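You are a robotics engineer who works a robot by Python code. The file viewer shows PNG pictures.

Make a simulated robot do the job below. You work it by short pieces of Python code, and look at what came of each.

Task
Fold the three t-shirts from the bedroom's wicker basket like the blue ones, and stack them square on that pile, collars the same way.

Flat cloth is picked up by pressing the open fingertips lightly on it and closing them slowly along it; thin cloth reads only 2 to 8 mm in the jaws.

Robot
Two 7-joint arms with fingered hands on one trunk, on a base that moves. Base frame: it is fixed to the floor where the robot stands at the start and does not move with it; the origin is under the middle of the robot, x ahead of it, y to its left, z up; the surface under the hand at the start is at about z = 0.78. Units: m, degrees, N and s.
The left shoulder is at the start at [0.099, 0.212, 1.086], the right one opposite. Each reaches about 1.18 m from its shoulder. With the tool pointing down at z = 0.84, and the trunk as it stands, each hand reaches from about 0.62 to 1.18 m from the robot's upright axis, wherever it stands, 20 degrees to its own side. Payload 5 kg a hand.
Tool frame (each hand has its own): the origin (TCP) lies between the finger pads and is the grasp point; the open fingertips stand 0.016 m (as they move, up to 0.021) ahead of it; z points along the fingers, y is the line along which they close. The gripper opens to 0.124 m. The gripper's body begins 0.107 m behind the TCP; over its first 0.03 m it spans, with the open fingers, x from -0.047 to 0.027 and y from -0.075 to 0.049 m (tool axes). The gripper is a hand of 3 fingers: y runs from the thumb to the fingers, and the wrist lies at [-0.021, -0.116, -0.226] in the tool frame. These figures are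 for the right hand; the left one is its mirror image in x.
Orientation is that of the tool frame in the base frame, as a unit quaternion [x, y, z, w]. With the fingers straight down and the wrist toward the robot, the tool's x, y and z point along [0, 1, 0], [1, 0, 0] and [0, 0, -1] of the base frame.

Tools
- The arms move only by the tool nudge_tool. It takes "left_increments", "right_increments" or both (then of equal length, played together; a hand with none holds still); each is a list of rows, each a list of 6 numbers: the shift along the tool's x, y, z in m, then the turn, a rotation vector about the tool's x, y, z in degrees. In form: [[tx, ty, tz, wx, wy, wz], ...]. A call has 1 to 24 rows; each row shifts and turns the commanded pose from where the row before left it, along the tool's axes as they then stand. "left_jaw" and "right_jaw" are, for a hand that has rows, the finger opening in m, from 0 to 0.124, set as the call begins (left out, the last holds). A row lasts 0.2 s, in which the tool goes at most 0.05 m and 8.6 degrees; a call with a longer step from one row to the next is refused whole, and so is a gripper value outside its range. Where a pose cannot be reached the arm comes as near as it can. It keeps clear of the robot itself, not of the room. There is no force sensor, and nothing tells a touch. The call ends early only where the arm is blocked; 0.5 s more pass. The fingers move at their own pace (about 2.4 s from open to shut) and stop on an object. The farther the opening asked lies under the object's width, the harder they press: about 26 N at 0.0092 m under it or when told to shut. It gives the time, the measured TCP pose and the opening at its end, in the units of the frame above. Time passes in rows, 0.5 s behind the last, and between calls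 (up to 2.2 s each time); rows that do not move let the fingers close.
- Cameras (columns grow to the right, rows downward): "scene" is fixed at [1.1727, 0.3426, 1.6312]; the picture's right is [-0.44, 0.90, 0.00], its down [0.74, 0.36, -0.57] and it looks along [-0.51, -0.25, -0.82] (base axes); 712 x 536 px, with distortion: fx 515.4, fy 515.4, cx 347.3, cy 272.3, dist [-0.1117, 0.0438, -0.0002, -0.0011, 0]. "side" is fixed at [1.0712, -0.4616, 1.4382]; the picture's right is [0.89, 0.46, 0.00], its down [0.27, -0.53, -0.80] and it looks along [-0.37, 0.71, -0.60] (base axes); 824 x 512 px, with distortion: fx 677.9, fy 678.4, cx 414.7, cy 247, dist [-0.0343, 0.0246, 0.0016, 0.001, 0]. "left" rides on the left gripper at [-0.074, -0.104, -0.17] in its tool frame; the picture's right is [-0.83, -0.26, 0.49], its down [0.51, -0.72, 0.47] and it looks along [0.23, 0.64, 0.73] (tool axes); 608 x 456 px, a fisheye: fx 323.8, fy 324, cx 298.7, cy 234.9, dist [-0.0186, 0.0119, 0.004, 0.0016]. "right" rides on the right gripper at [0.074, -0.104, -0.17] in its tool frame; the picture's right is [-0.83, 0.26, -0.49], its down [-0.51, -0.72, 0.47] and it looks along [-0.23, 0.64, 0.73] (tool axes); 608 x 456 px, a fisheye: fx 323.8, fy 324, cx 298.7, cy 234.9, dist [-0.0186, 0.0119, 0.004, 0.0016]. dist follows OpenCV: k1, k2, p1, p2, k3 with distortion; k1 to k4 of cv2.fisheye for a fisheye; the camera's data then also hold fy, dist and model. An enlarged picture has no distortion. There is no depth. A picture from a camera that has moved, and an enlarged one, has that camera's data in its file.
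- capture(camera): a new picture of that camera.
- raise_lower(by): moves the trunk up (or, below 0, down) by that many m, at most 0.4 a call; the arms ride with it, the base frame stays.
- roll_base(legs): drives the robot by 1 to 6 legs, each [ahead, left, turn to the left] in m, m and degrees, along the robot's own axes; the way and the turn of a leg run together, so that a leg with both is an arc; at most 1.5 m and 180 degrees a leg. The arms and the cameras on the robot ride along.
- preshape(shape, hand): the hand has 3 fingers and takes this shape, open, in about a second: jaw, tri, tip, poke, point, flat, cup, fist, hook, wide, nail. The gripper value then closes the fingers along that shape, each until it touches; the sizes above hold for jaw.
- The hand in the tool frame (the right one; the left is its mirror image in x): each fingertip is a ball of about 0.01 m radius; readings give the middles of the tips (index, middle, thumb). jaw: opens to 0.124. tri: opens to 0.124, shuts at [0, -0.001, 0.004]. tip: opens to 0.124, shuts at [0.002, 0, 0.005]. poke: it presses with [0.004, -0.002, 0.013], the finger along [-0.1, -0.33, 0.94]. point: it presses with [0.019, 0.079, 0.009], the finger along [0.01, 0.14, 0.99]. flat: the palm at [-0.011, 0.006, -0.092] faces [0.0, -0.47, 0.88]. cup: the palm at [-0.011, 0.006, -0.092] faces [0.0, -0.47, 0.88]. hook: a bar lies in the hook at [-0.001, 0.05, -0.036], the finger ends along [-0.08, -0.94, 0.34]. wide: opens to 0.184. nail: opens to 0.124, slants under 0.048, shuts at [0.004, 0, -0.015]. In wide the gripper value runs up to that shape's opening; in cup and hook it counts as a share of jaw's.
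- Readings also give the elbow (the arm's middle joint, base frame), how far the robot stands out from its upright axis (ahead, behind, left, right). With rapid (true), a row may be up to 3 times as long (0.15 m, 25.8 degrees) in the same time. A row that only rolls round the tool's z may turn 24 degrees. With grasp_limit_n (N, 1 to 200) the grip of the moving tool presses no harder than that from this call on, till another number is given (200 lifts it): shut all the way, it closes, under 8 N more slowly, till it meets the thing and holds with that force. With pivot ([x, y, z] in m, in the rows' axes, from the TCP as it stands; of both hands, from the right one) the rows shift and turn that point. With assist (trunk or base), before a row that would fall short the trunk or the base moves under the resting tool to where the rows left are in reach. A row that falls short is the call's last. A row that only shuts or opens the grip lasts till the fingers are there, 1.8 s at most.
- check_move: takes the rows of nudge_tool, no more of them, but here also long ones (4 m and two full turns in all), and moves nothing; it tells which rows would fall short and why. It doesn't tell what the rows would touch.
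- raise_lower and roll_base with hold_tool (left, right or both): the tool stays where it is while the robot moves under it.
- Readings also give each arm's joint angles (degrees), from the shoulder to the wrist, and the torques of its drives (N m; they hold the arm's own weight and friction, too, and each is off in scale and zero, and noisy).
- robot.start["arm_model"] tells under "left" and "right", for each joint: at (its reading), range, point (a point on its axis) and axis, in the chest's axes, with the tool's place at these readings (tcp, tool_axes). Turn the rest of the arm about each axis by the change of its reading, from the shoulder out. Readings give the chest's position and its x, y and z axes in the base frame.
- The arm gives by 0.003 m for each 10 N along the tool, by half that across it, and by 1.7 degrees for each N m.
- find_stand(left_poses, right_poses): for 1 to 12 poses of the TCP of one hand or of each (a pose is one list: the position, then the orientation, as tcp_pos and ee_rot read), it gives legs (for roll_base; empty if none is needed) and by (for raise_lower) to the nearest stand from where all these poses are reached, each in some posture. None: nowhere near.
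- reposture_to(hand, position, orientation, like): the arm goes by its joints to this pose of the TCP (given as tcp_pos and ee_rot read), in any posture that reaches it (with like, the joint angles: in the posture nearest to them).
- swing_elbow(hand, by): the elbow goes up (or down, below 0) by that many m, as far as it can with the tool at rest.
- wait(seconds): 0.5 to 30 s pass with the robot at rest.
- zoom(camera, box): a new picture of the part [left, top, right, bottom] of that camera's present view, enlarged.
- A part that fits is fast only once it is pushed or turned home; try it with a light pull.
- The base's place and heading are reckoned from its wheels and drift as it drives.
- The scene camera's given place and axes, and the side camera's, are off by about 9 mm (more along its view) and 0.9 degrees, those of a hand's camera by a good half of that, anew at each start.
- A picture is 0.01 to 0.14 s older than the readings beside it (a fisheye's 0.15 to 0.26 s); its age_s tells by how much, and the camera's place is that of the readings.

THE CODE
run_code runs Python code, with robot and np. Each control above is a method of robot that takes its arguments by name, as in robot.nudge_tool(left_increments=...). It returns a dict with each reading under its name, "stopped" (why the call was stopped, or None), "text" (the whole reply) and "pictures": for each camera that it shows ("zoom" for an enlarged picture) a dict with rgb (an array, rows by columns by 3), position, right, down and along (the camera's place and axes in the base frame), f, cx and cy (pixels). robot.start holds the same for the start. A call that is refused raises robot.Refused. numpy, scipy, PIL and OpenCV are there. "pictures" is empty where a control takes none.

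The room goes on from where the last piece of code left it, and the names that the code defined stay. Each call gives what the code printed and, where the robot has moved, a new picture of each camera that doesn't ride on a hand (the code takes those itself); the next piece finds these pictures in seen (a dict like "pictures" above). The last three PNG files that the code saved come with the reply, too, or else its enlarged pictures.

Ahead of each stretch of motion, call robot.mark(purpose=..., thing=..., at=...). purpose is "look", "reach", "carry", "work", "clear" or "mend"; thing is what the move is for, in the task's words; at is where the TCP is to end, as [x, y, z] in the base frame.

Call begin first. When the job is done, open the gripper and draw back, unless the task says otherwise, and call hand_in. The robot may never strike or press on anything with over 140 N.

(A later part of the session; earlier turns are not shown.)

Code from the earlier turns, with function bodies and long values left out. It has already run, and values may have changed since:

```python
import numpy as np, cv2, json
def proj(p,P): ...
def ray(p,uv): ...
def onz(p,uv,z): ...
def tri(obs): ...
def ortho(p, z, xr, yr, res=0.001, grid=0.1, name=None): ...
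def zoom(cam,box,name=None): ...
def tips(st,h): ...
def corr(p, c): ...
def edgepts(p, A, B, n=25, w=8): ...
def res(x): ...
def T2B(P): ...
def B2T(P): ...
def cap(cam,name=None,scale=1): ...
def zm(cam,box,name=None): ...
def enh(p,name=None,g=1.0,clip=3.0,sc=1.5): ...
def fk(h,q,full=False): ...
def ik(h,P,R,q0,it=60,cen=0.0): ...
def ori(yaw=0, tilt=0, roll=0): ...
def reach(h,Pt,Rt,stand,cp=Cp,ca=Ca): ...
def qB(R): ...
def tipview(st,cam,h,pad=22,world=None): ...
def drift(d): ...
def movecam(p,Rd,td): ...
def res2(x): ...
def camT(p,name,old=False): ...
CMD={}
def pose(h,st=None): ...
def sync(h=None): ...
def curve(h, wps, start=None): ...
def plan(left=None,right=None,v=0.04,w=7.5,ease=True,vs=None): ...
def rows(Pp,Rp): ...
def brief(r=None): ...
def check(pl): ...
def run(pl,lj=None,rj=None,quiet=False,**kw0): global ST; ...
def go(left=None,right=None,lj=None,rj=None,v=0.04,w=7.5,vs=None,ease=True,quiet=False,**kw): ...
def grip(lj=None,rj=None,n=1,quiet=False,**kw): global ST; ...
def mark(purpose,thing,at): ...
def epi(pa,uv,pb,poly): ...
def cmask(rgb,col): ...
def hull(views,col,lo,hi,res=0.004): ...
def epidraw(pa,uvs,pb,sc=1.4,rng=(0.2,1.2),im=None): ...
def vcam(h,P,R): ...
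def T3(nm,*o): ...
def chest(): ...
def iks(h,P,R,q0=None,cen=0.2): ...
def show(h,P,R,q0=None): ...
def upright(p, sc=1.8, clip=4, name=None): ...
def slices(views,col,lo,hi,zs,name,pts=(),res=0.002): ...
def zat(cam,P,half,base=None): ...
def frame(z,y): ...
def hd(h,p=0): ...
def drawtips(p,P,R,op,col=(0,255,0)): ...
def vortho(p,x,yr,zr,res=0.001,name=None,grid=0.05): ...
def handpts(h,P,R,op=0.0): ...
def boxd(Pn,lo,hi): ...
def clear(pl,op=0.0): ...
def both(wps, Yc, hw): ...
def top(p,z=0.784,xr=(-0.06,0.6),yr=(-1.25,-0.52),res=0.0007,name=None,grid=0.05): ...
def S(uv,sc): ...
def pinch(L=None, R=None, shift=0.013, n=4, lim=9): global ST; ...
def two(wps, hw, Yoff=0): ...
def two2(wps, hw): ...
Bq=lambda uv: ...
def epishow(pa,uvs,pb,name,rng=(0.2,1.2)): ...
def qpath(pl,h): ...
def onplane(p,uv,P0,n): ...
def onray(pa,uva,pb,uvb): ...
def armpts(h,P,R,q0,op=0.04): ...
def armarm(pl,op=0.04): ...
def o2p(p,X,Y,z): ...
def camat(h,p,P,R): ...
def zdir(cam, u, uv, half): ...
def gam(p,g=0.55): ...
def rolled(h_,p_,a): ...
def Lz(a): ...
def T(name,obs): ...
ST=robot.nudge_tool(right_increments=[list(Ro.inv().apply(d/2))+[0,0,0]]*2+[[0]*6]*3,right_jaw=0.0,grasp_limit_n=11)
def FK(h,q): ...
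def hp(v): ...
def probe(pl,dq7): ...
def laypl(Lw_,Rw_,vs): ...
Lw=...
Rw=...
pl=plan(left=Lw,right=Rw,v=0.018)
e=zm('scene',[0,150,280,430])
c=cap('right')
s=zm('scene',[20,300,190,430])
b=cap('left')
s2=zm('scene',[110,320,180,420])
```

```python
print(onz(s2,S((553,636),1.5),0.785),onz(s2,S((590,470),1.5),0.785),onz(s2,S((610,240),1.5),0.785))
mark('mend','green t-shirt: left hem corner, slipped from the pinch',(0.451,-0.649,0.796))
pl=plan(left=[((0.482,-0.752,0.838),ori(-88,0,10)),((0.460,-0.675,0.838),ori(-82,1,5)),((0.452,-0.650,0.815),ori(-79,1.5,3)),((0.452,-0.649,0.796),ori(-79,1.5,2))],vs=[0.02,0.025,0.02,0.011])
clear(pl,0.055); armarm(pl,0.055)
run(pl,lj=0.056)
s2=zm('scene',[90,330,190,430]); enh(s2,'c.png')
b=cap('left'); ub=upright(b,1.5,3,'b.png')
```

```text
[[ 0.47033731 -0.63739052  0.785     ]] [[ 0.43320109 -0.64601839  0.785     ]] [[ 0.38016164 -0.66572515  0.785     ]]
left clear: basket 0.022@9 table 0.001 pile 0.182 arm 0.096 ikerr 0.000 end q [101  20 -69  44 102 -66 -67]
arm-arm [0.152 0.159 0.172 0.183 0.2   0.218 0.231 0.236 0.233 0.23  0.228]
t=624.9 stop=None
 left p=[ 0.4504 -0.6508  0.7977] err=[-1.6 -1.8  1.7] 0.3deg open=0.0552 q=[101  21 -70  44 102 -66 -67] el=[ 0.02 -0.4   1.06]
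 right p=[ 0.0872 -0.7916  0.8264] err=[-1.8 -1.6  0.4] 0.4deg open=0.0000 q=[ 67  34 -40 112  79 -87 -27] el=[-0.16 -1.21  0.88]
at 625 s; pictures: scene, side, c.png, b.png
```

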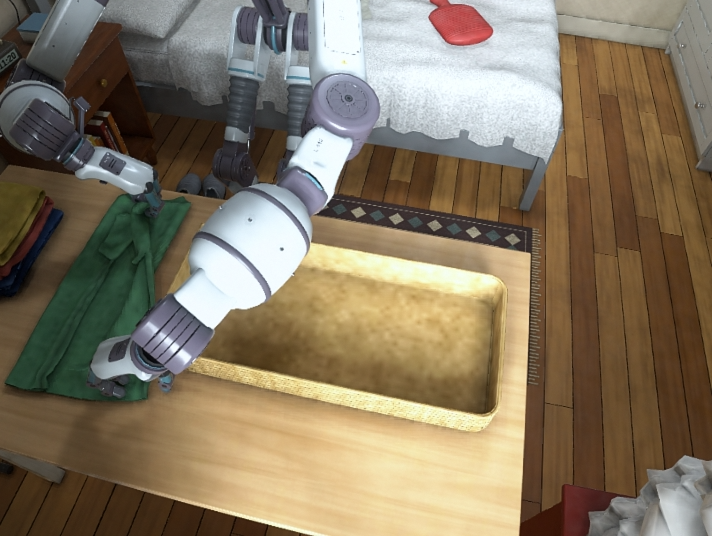

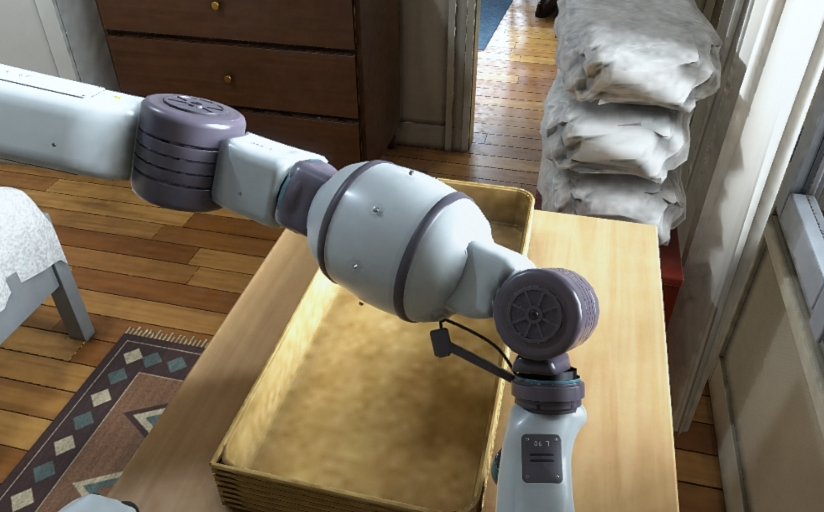

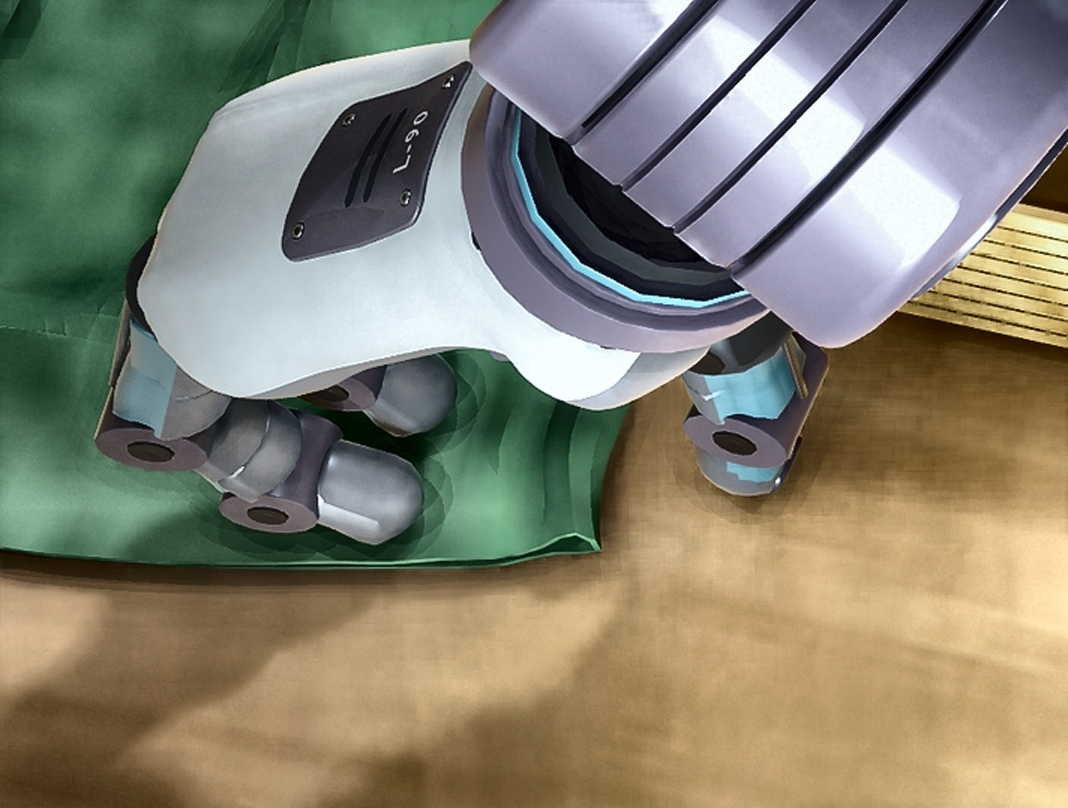

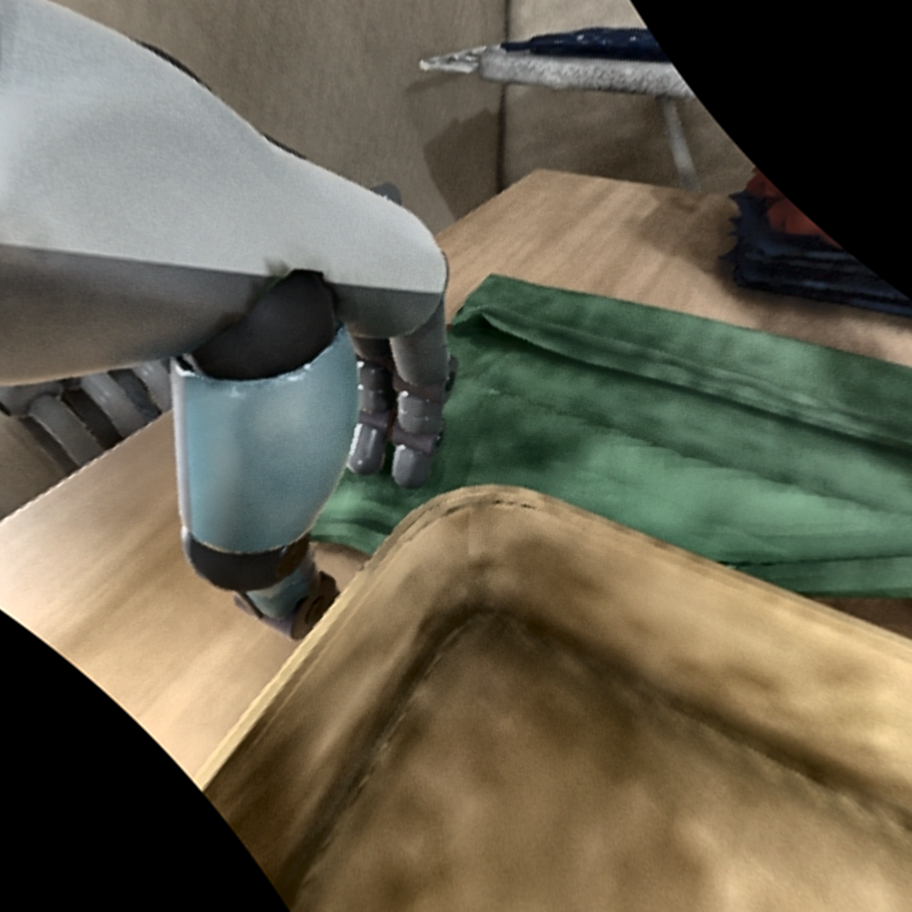

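```python
pinch(L=0.016,n=5,lim=12)
s2=zm('scene',[90,330,190,430]); enh(s2,'c.png')
b=cap('left'); ub=upright(b,1.5,3,'b.png')
print(ST['left_fingertips'],CMD['left'][0])
e=zm('scene',[0,150,280,430]); top(e,0.795,(-0.02,0.56),(-1.0,-0.58),res=0.0006,name='a.png')
```

```text
t=626.8 stop=None
 left p=[ 0.4538 -0.6672  0.7975] err=[-1.3 -2.5  1.5] 0.3deg open=0.0072 q=[101  19 -70  43 102 -66 -67] el=[ 0.02 -0.41  1.06]
 right p=[ 0.0872 -0.7919  0.8262] err=[-1.8 -1.9  0.2] 0.4deg open=0.0000 q=[ 67  34 -40 112  79 -87 -27] el=[-0.16 -1.21  0.88]
[[-0.0096, 0.0087, 0.0053], [0.0163, 0.0116, 0.0043], [0.0006, -0.0187, 0.0036]] [ 0.45503859 -0.66470882  0.796     ]
at 628 s; pictures: scene, side, c.png, b.png, a.png
```

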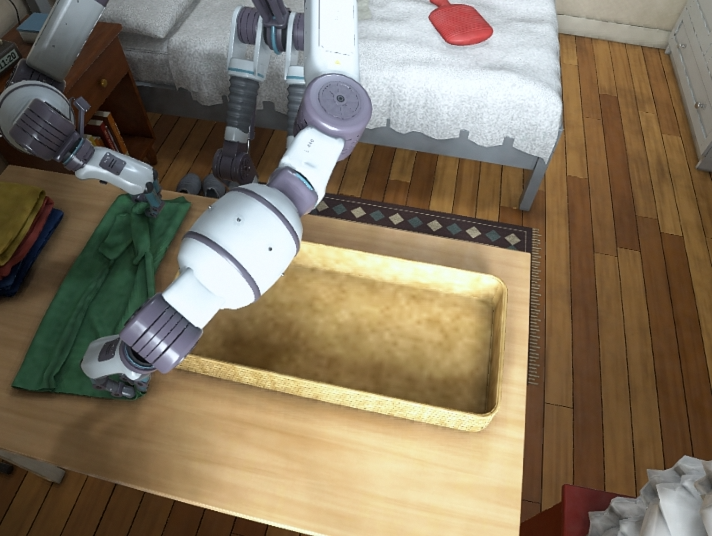

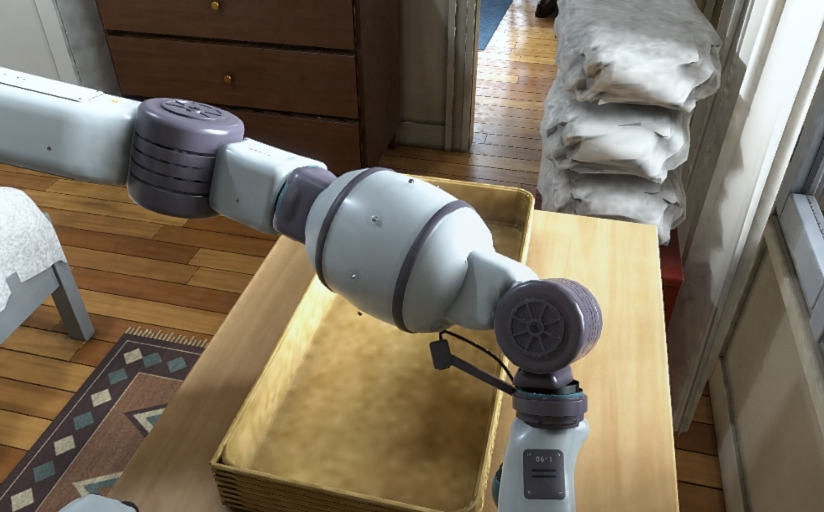

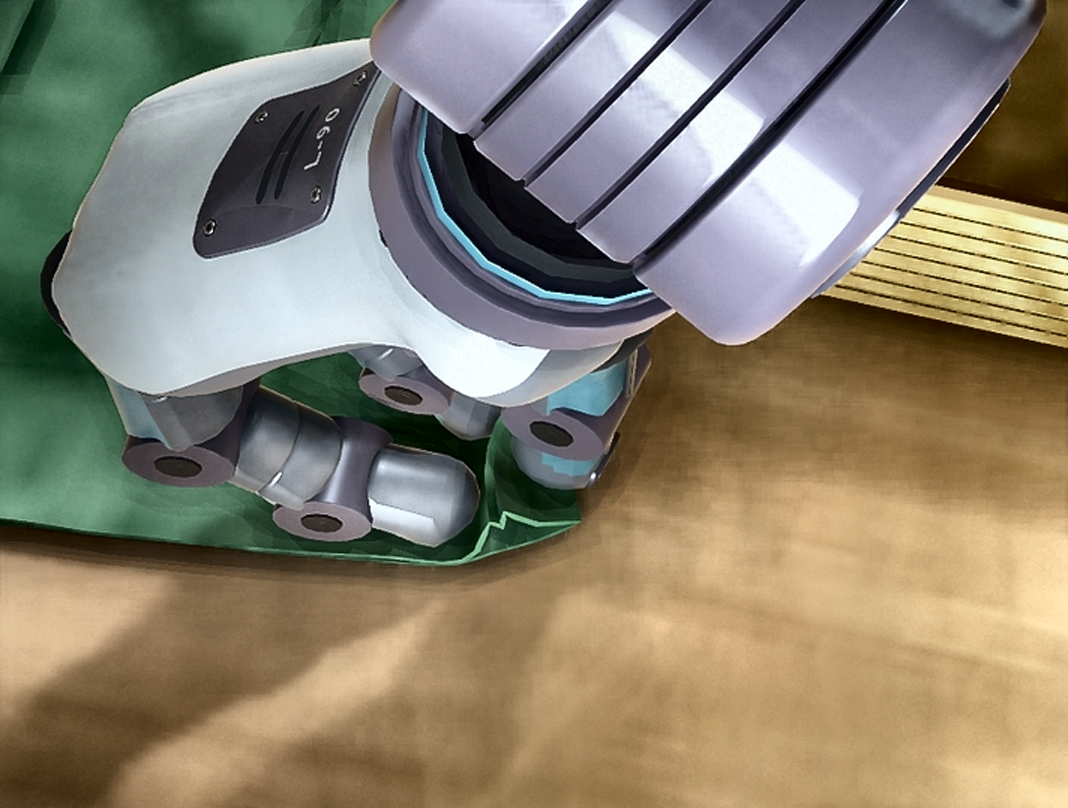

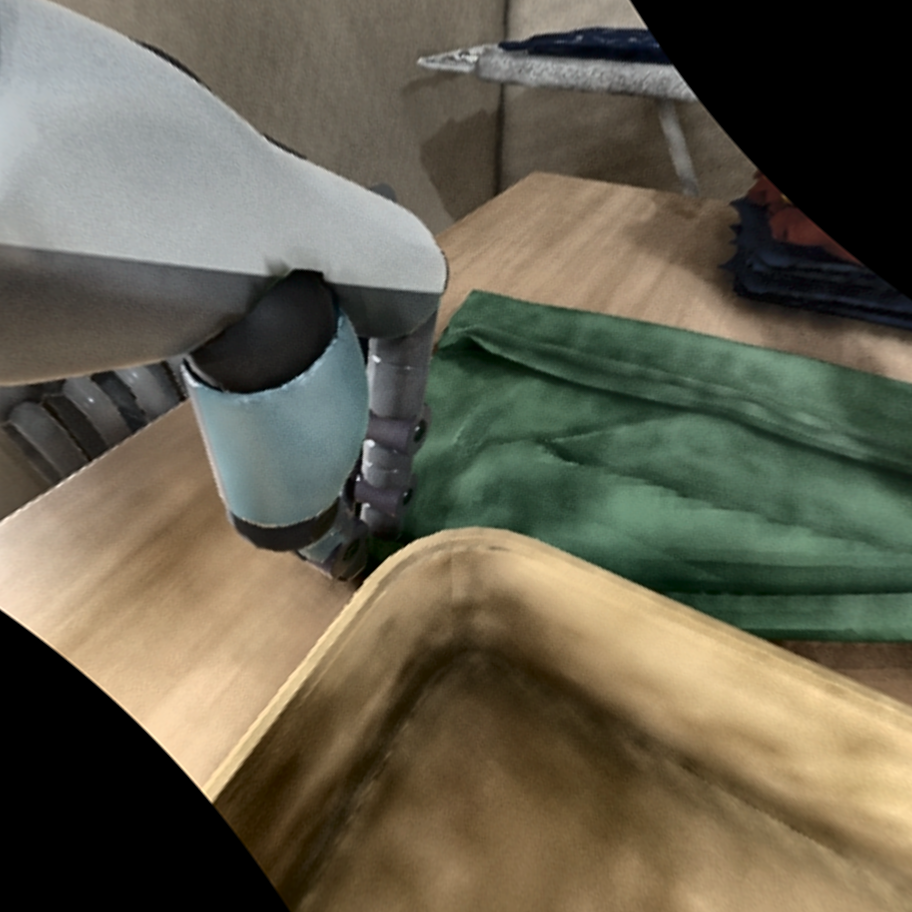

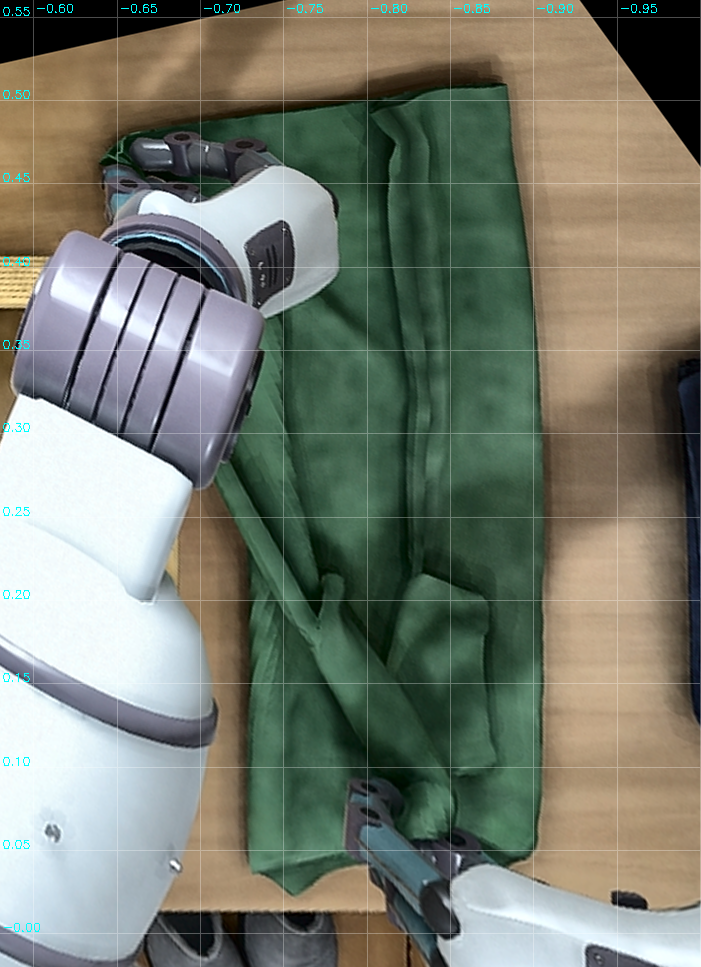

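```python
P,R=CMD['left']
up=R.inv().apply([0,0,0.001])
ST=robot.nudge_tool(left_increments=[[0]*6]+[list(up)+[0,0,0]]*3+[[0]*6],left_jaw=0.0,grasp_limit_n=18); CMD['left']=(P+[0,0,0.003],R); brief()
print(ST['left_fingertips'])
s2=zm('scene',[90,330,190,430]); enh(s2,'c.png')
```

```text
t=629.0 stop=None
 left p=[ 0.4534 -0.6659  0.7974] err=[-1.7 -1.1 -1.6] 0.3deg open=0.0000 q=[101  19 -69  44 102 -66 -66] el=[ 0.02 -0.41  1.06]
 right p=[ 0.0875 -0.7918  0.8261] err=[-1.5 -1.8  0.1] 0.4deg open=0.0000 q=[ 67  34 -40 112  79 -87 -27] el=[-0.15 -1.2   0.89]
[[-0.0078, 0.0038, 0.005], [0.0154, 0.0038, 0.0047], [0.0016, -0.0127, 0.0041]]
at 629 s; pictures: scene, side, c.png
```

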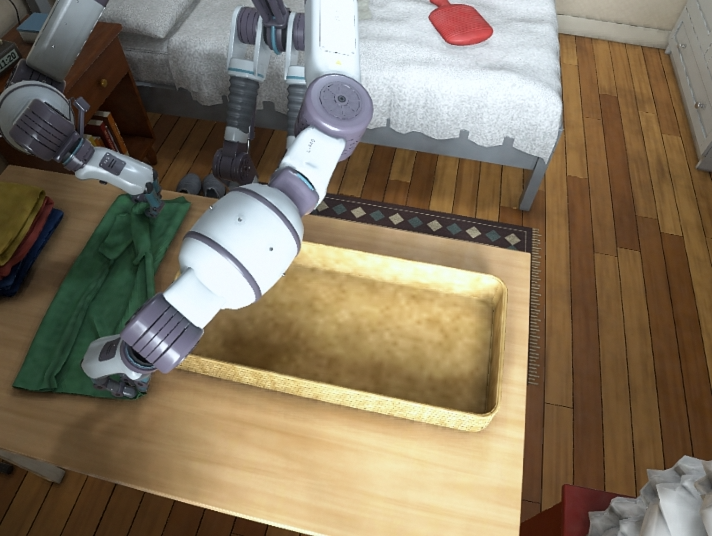

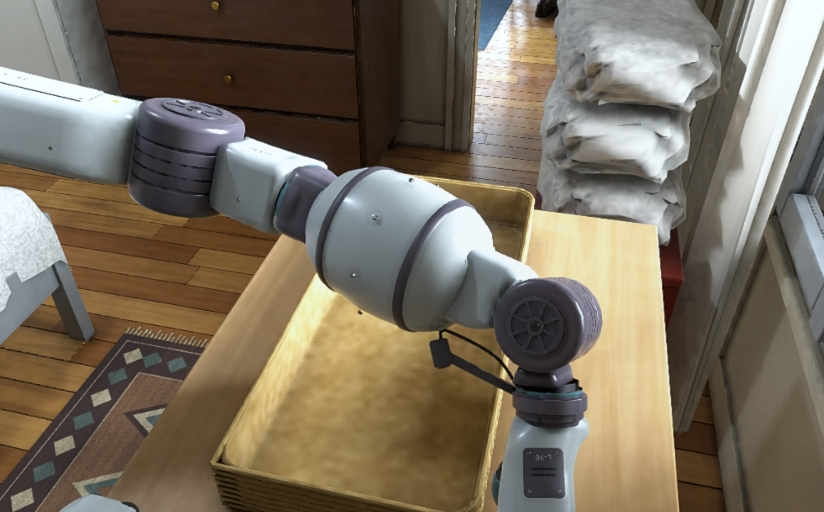

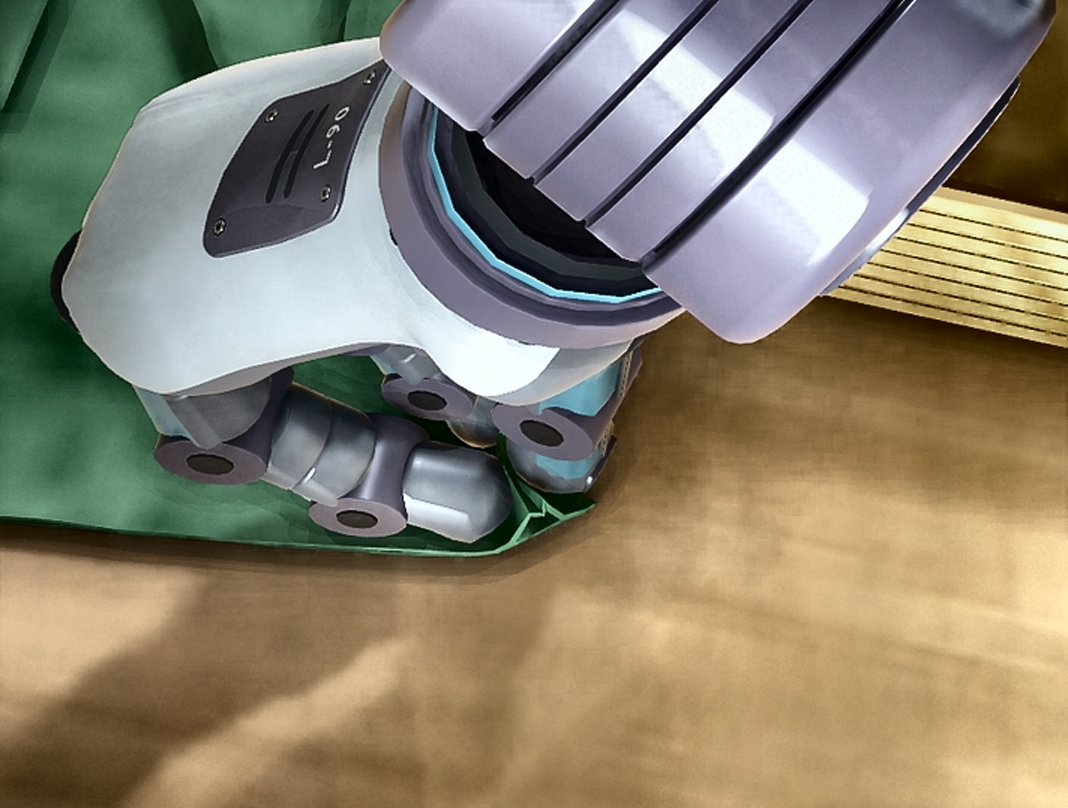

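```python
Lw=[((0.463,-0.677,0.829),ori(-80,1,4)),((0.473,-0.709,0.848),ori(-82,0,6)),((0.480,-0.741,0.837),ori(-84,0,9)),((0.481,-0.753,0.810),ori(-85,0,10))]
pl=plan(left=Lw,v=0.015)
mark('work','green t-shirt: fold the left third over',(0.481,-0.753,0.81))
run(pl,grasp_limit_n=14)
e=zm('scene',[0,150,280,430]); top(e,0.79,(-0.06,0.6),(-1.1,-0.5),res=0.0007,name='a.png')
c=cap('right'); uc=upright(c,1.5,3,'b.png')
b=cap('left'); top(b,0.79,(0.0,0.58),(-0.98,-0.58),res=0.0006,name='c.png')
```

```text
t=631.6 stop=None
 left p=[ 0.4785 -0.7526  0.8085] err=[-2.5  0.4 -1.5] 0.2deg open=0.0000 q=[104  11 -72  39  99 -62 -71] el=[ 0.04 -0.48  1.07]
 right p=[ 0.0875 -0.7917  0.8261] err=[-1.5 -1.7  0.1] 0.4deg open=0.0000 q=[ 67  34 -40 112  79 -87 -27] el=[-0.15 -1.2   0.89]
at 633 s; pictures: scene, side, a.png, b.png, c.png
```

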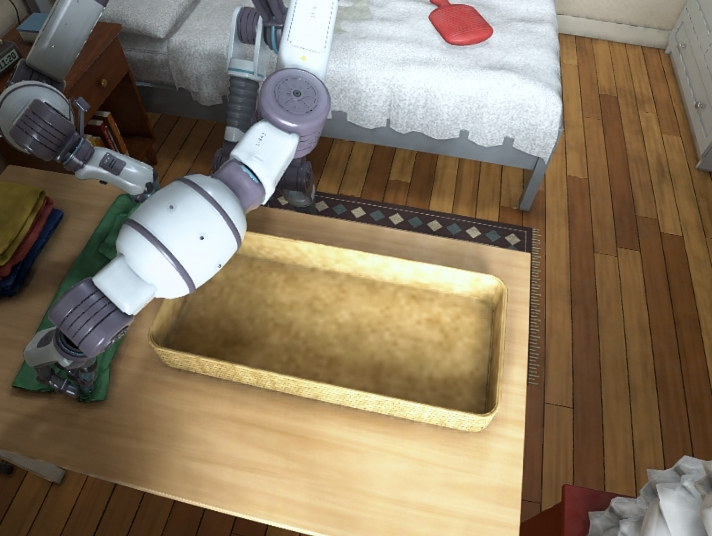

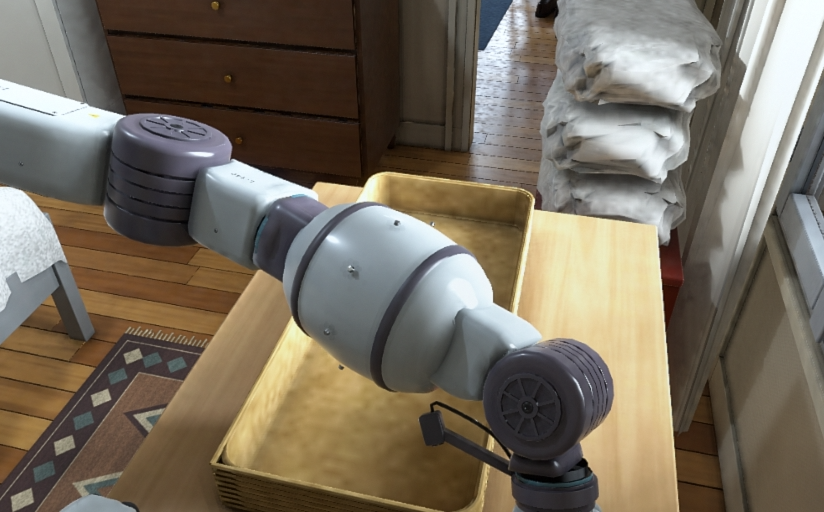

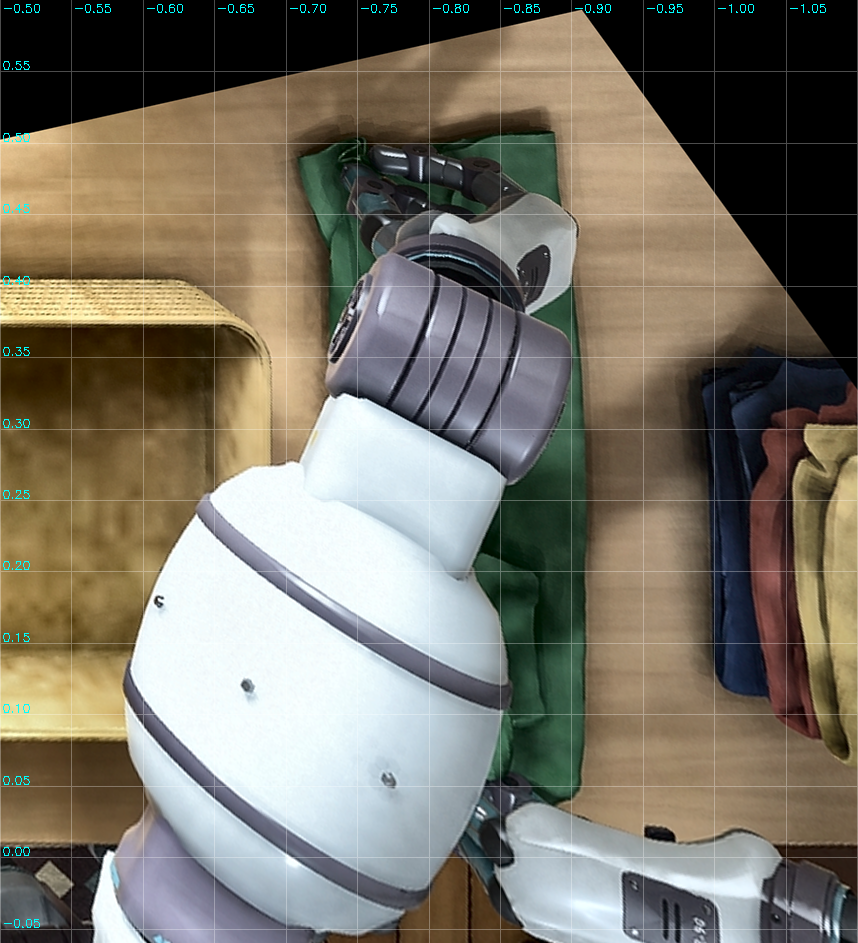

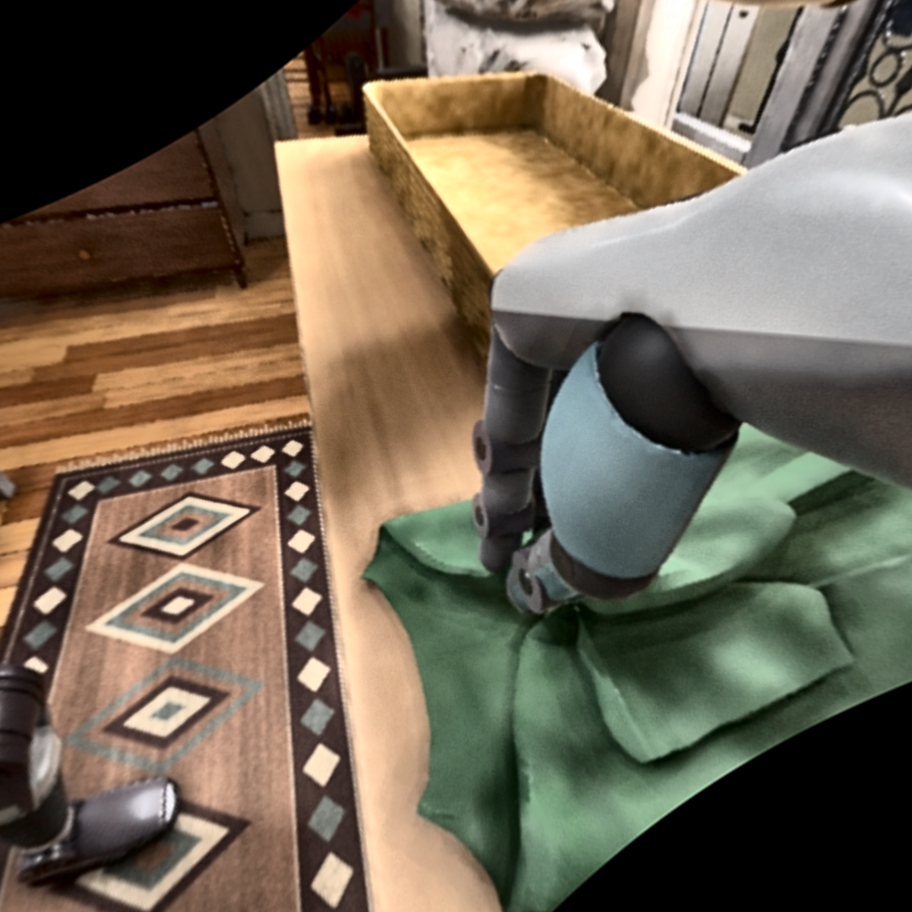

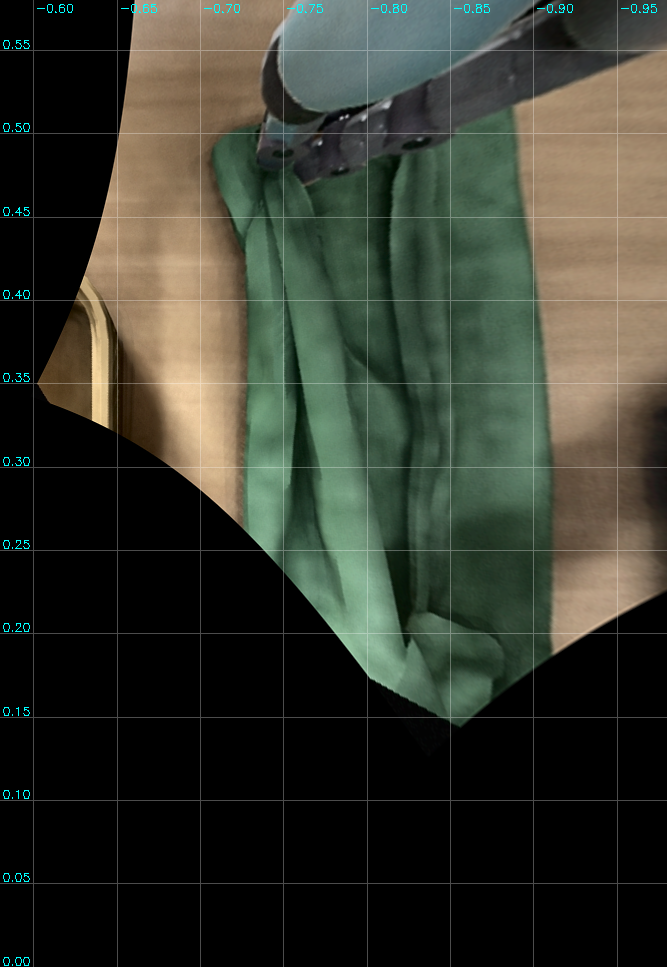

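```python
s2=zm('scene',[30,330,140,425]); enh(s2,'a.png')
b=cap('left'); ub=upright(b,1.8,3,'b.png')
```

```text
at 633 s; pictures: a.png, b.png
```

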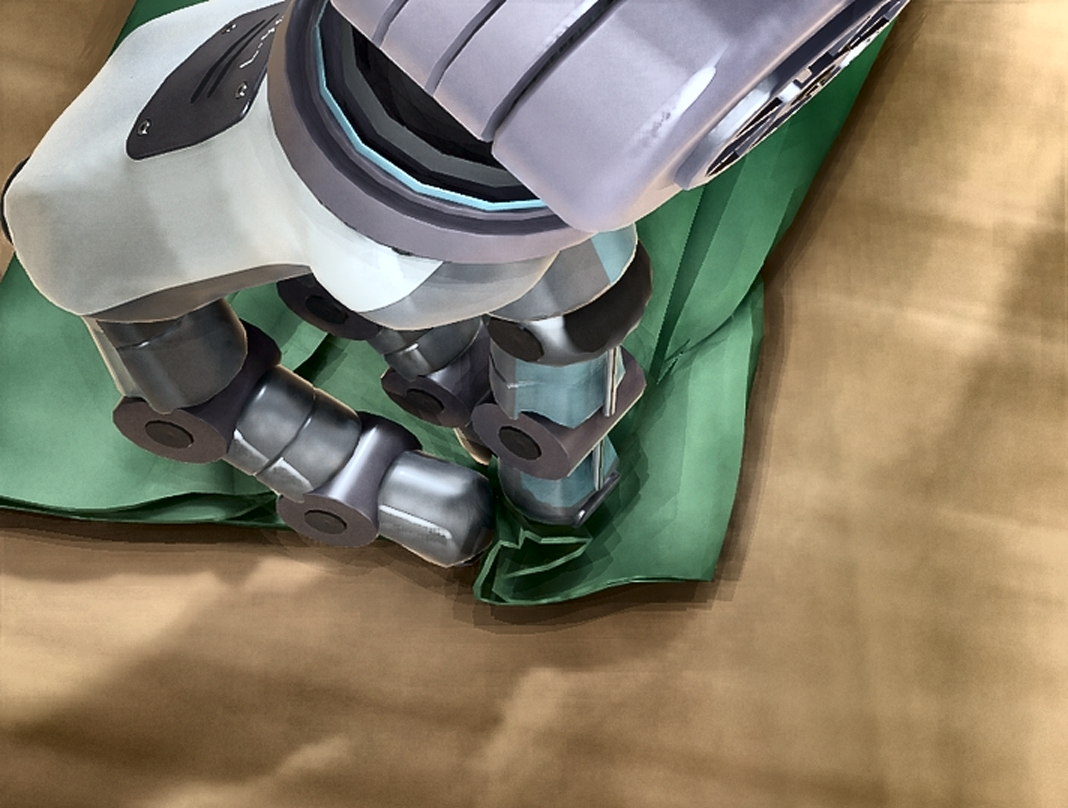

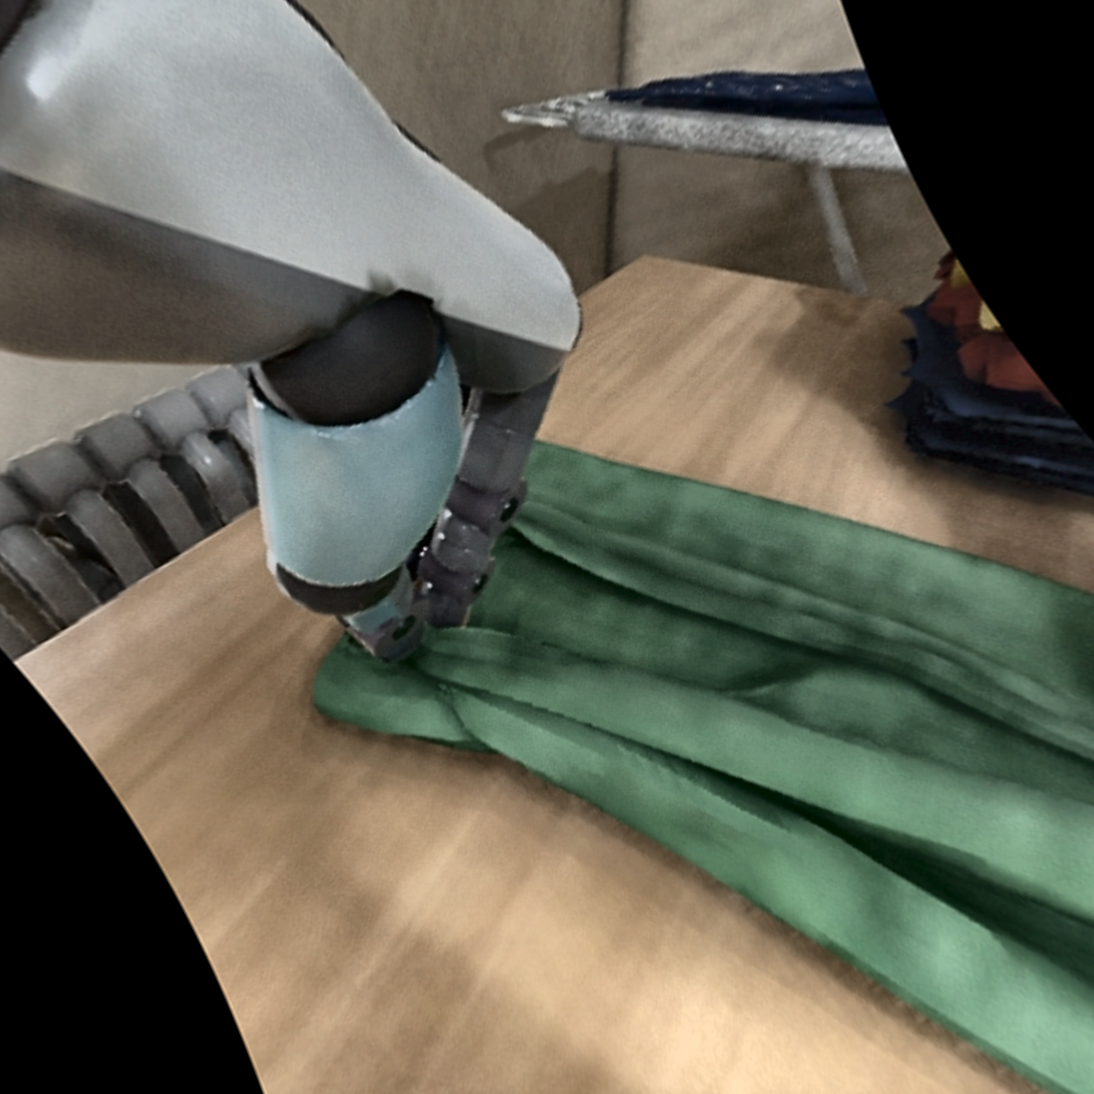

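```python
Lw=[((0.481,-0.762,0.808),ori(-85,0,10)),((0.481,-0.776,0.810),ori(-85,0,10)),((0.478,-0.778,0.85),ori(-82,0,8)),((0.40,-0.76,0.915),ori(-66,2,2))]
Rw=[((0.089,-0.793,0.824),ori(85,0,9)),((0.089,-0.802,0.826),ori(85,0,9)),((0.087,-0.808,0.868),ori(82,0,8)),((0.072,-0.85,0.905),ori(62,2,7))]
pl=plan(left=Lw,right=Rw,vs=[0.008,0.0035,0.016,0.03])
# first move the left flap a little farther while still shut, then open
clear(pl,0.04); armarm(pl,0.04); r=check(pl)
mark('clear','green t-shirt: let go of the left fold',(0.40,-0.76,0.915))
p1={h_:(pl[h_][0][:3],pl[h_][1][:3]) for h_ in pl}; print(np.round(pl['left'][0],3)[:8])
```

```text
left clear: basket 0.068@0 table 0.011 pile 0.177 arm 0.113 ikerr 0.000 end q [108  26 -76  71  91 -58 -27]
right clear: basket 0.067@0 table 0.026 pile 0.082 arm 0.097 ikerr 0.000 end q [ 63  43 -29 126  74 -83  -4]
hand-hand 0.184@13
arm-arm [0.165 0.163 0.161 0.16  0.159 0.159 0.159 0.161 0.162 0.168 0.188 0.191
 0.185 0.184]
check: every row is in reach
left fingertips at the last pose, as now bent (base frame): [[0.982, -0.239, 0.909], [1.001, -0.224, 0.91], [0.98, -0.22, 0.91]]
right fingertips at the last pose, as now bent (base frame): [[0.681, -0.388, 0.902], [0.703, -0.398, 0.899], [0.686, -0.408, 0.901]]
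[[ 0.481 -0.753  0.81 ]
 [ 0.481 -0.757  0.809]
 [ 0.481 -0.763  0.808]
 [ 0.481 -0.768  0.808]
 [ 0.481 -0.771  0.809]
 [ 0.481 -0.774  0.809]
 [ 0.481 -0.776  0.81 ]
 [ 0.48  -0.777  0.82 ]]
at 633 s; pictures: scene, side
```

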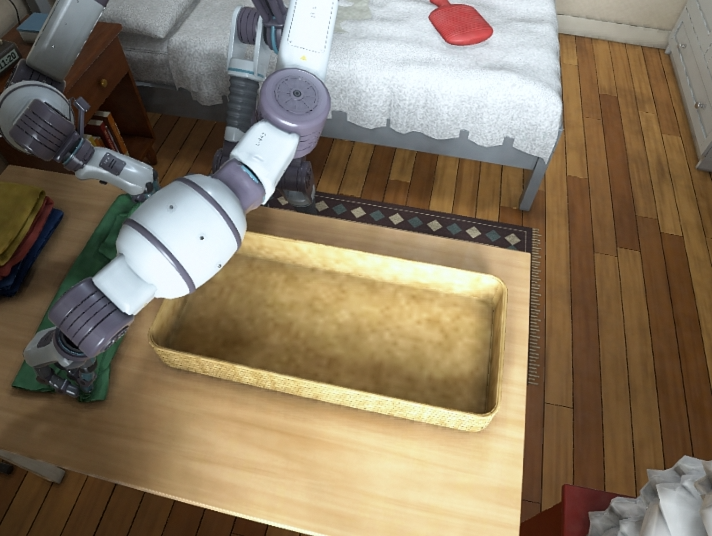

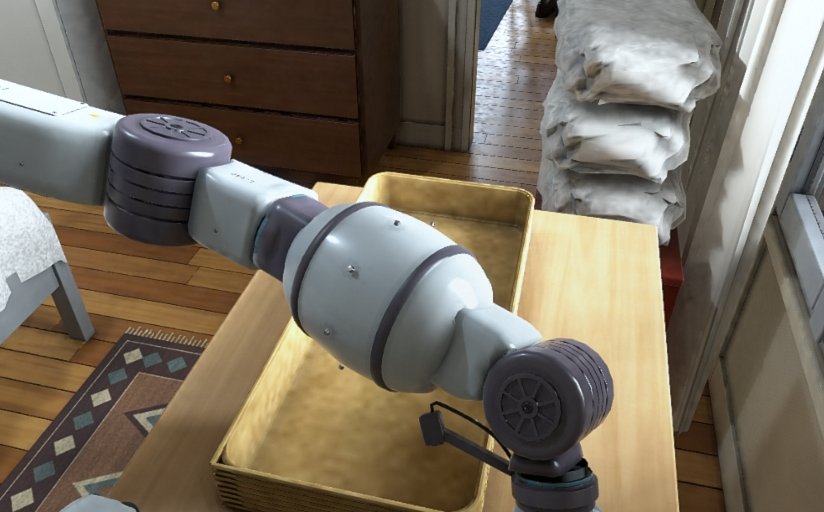

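```python
pl=plan(left=[((0.481,-0.775,0.809),ori(-85,0,10)),((0.478,-0.778,0.852),ori(-82,0,8))],right=[((0.089,-0.802,0.826),ori(85,0,9)),((0.087,-0.808,0.870),ori(82,0,8))],vs=[0.0055,0.015])
mark('clear','green t-shirt: let go of the left fold',(0.478,-0.778,0.852))
run(pl,lj=0.036,rj=0.04)
s2=zm('scene',[0,300,160,430]); enh(s2,'a.png')
c=cap('right'); uc=upright(c,1.5,3,'b.png')
b=cap('left'); top(b,0.795,(0.0,0.58),(-0.98,-0.58),res=0.0006,name='c.png')
```

```text
t=635.0 stop=None
 left p=[ 0.4759 -0.7806  0.8526] err=[-2.1 -2.6  0.6] 0.4deg open=0.0374 q=[107  10 -74  41  99 -63 -64] el=[ 0.05 -0.48  1.1 ]
 right p=[ 0.0848 -0.8101  0.8697] err=[-2.2 -2.1 -0.3] 0.3deg open=0.0396 q=[ 68  36 -37 116  81 -88 -22] el=[-0.15 -1.22  0.9 ]
at 635 s; pictures: scene, side, a.png, b.png, c.png
```

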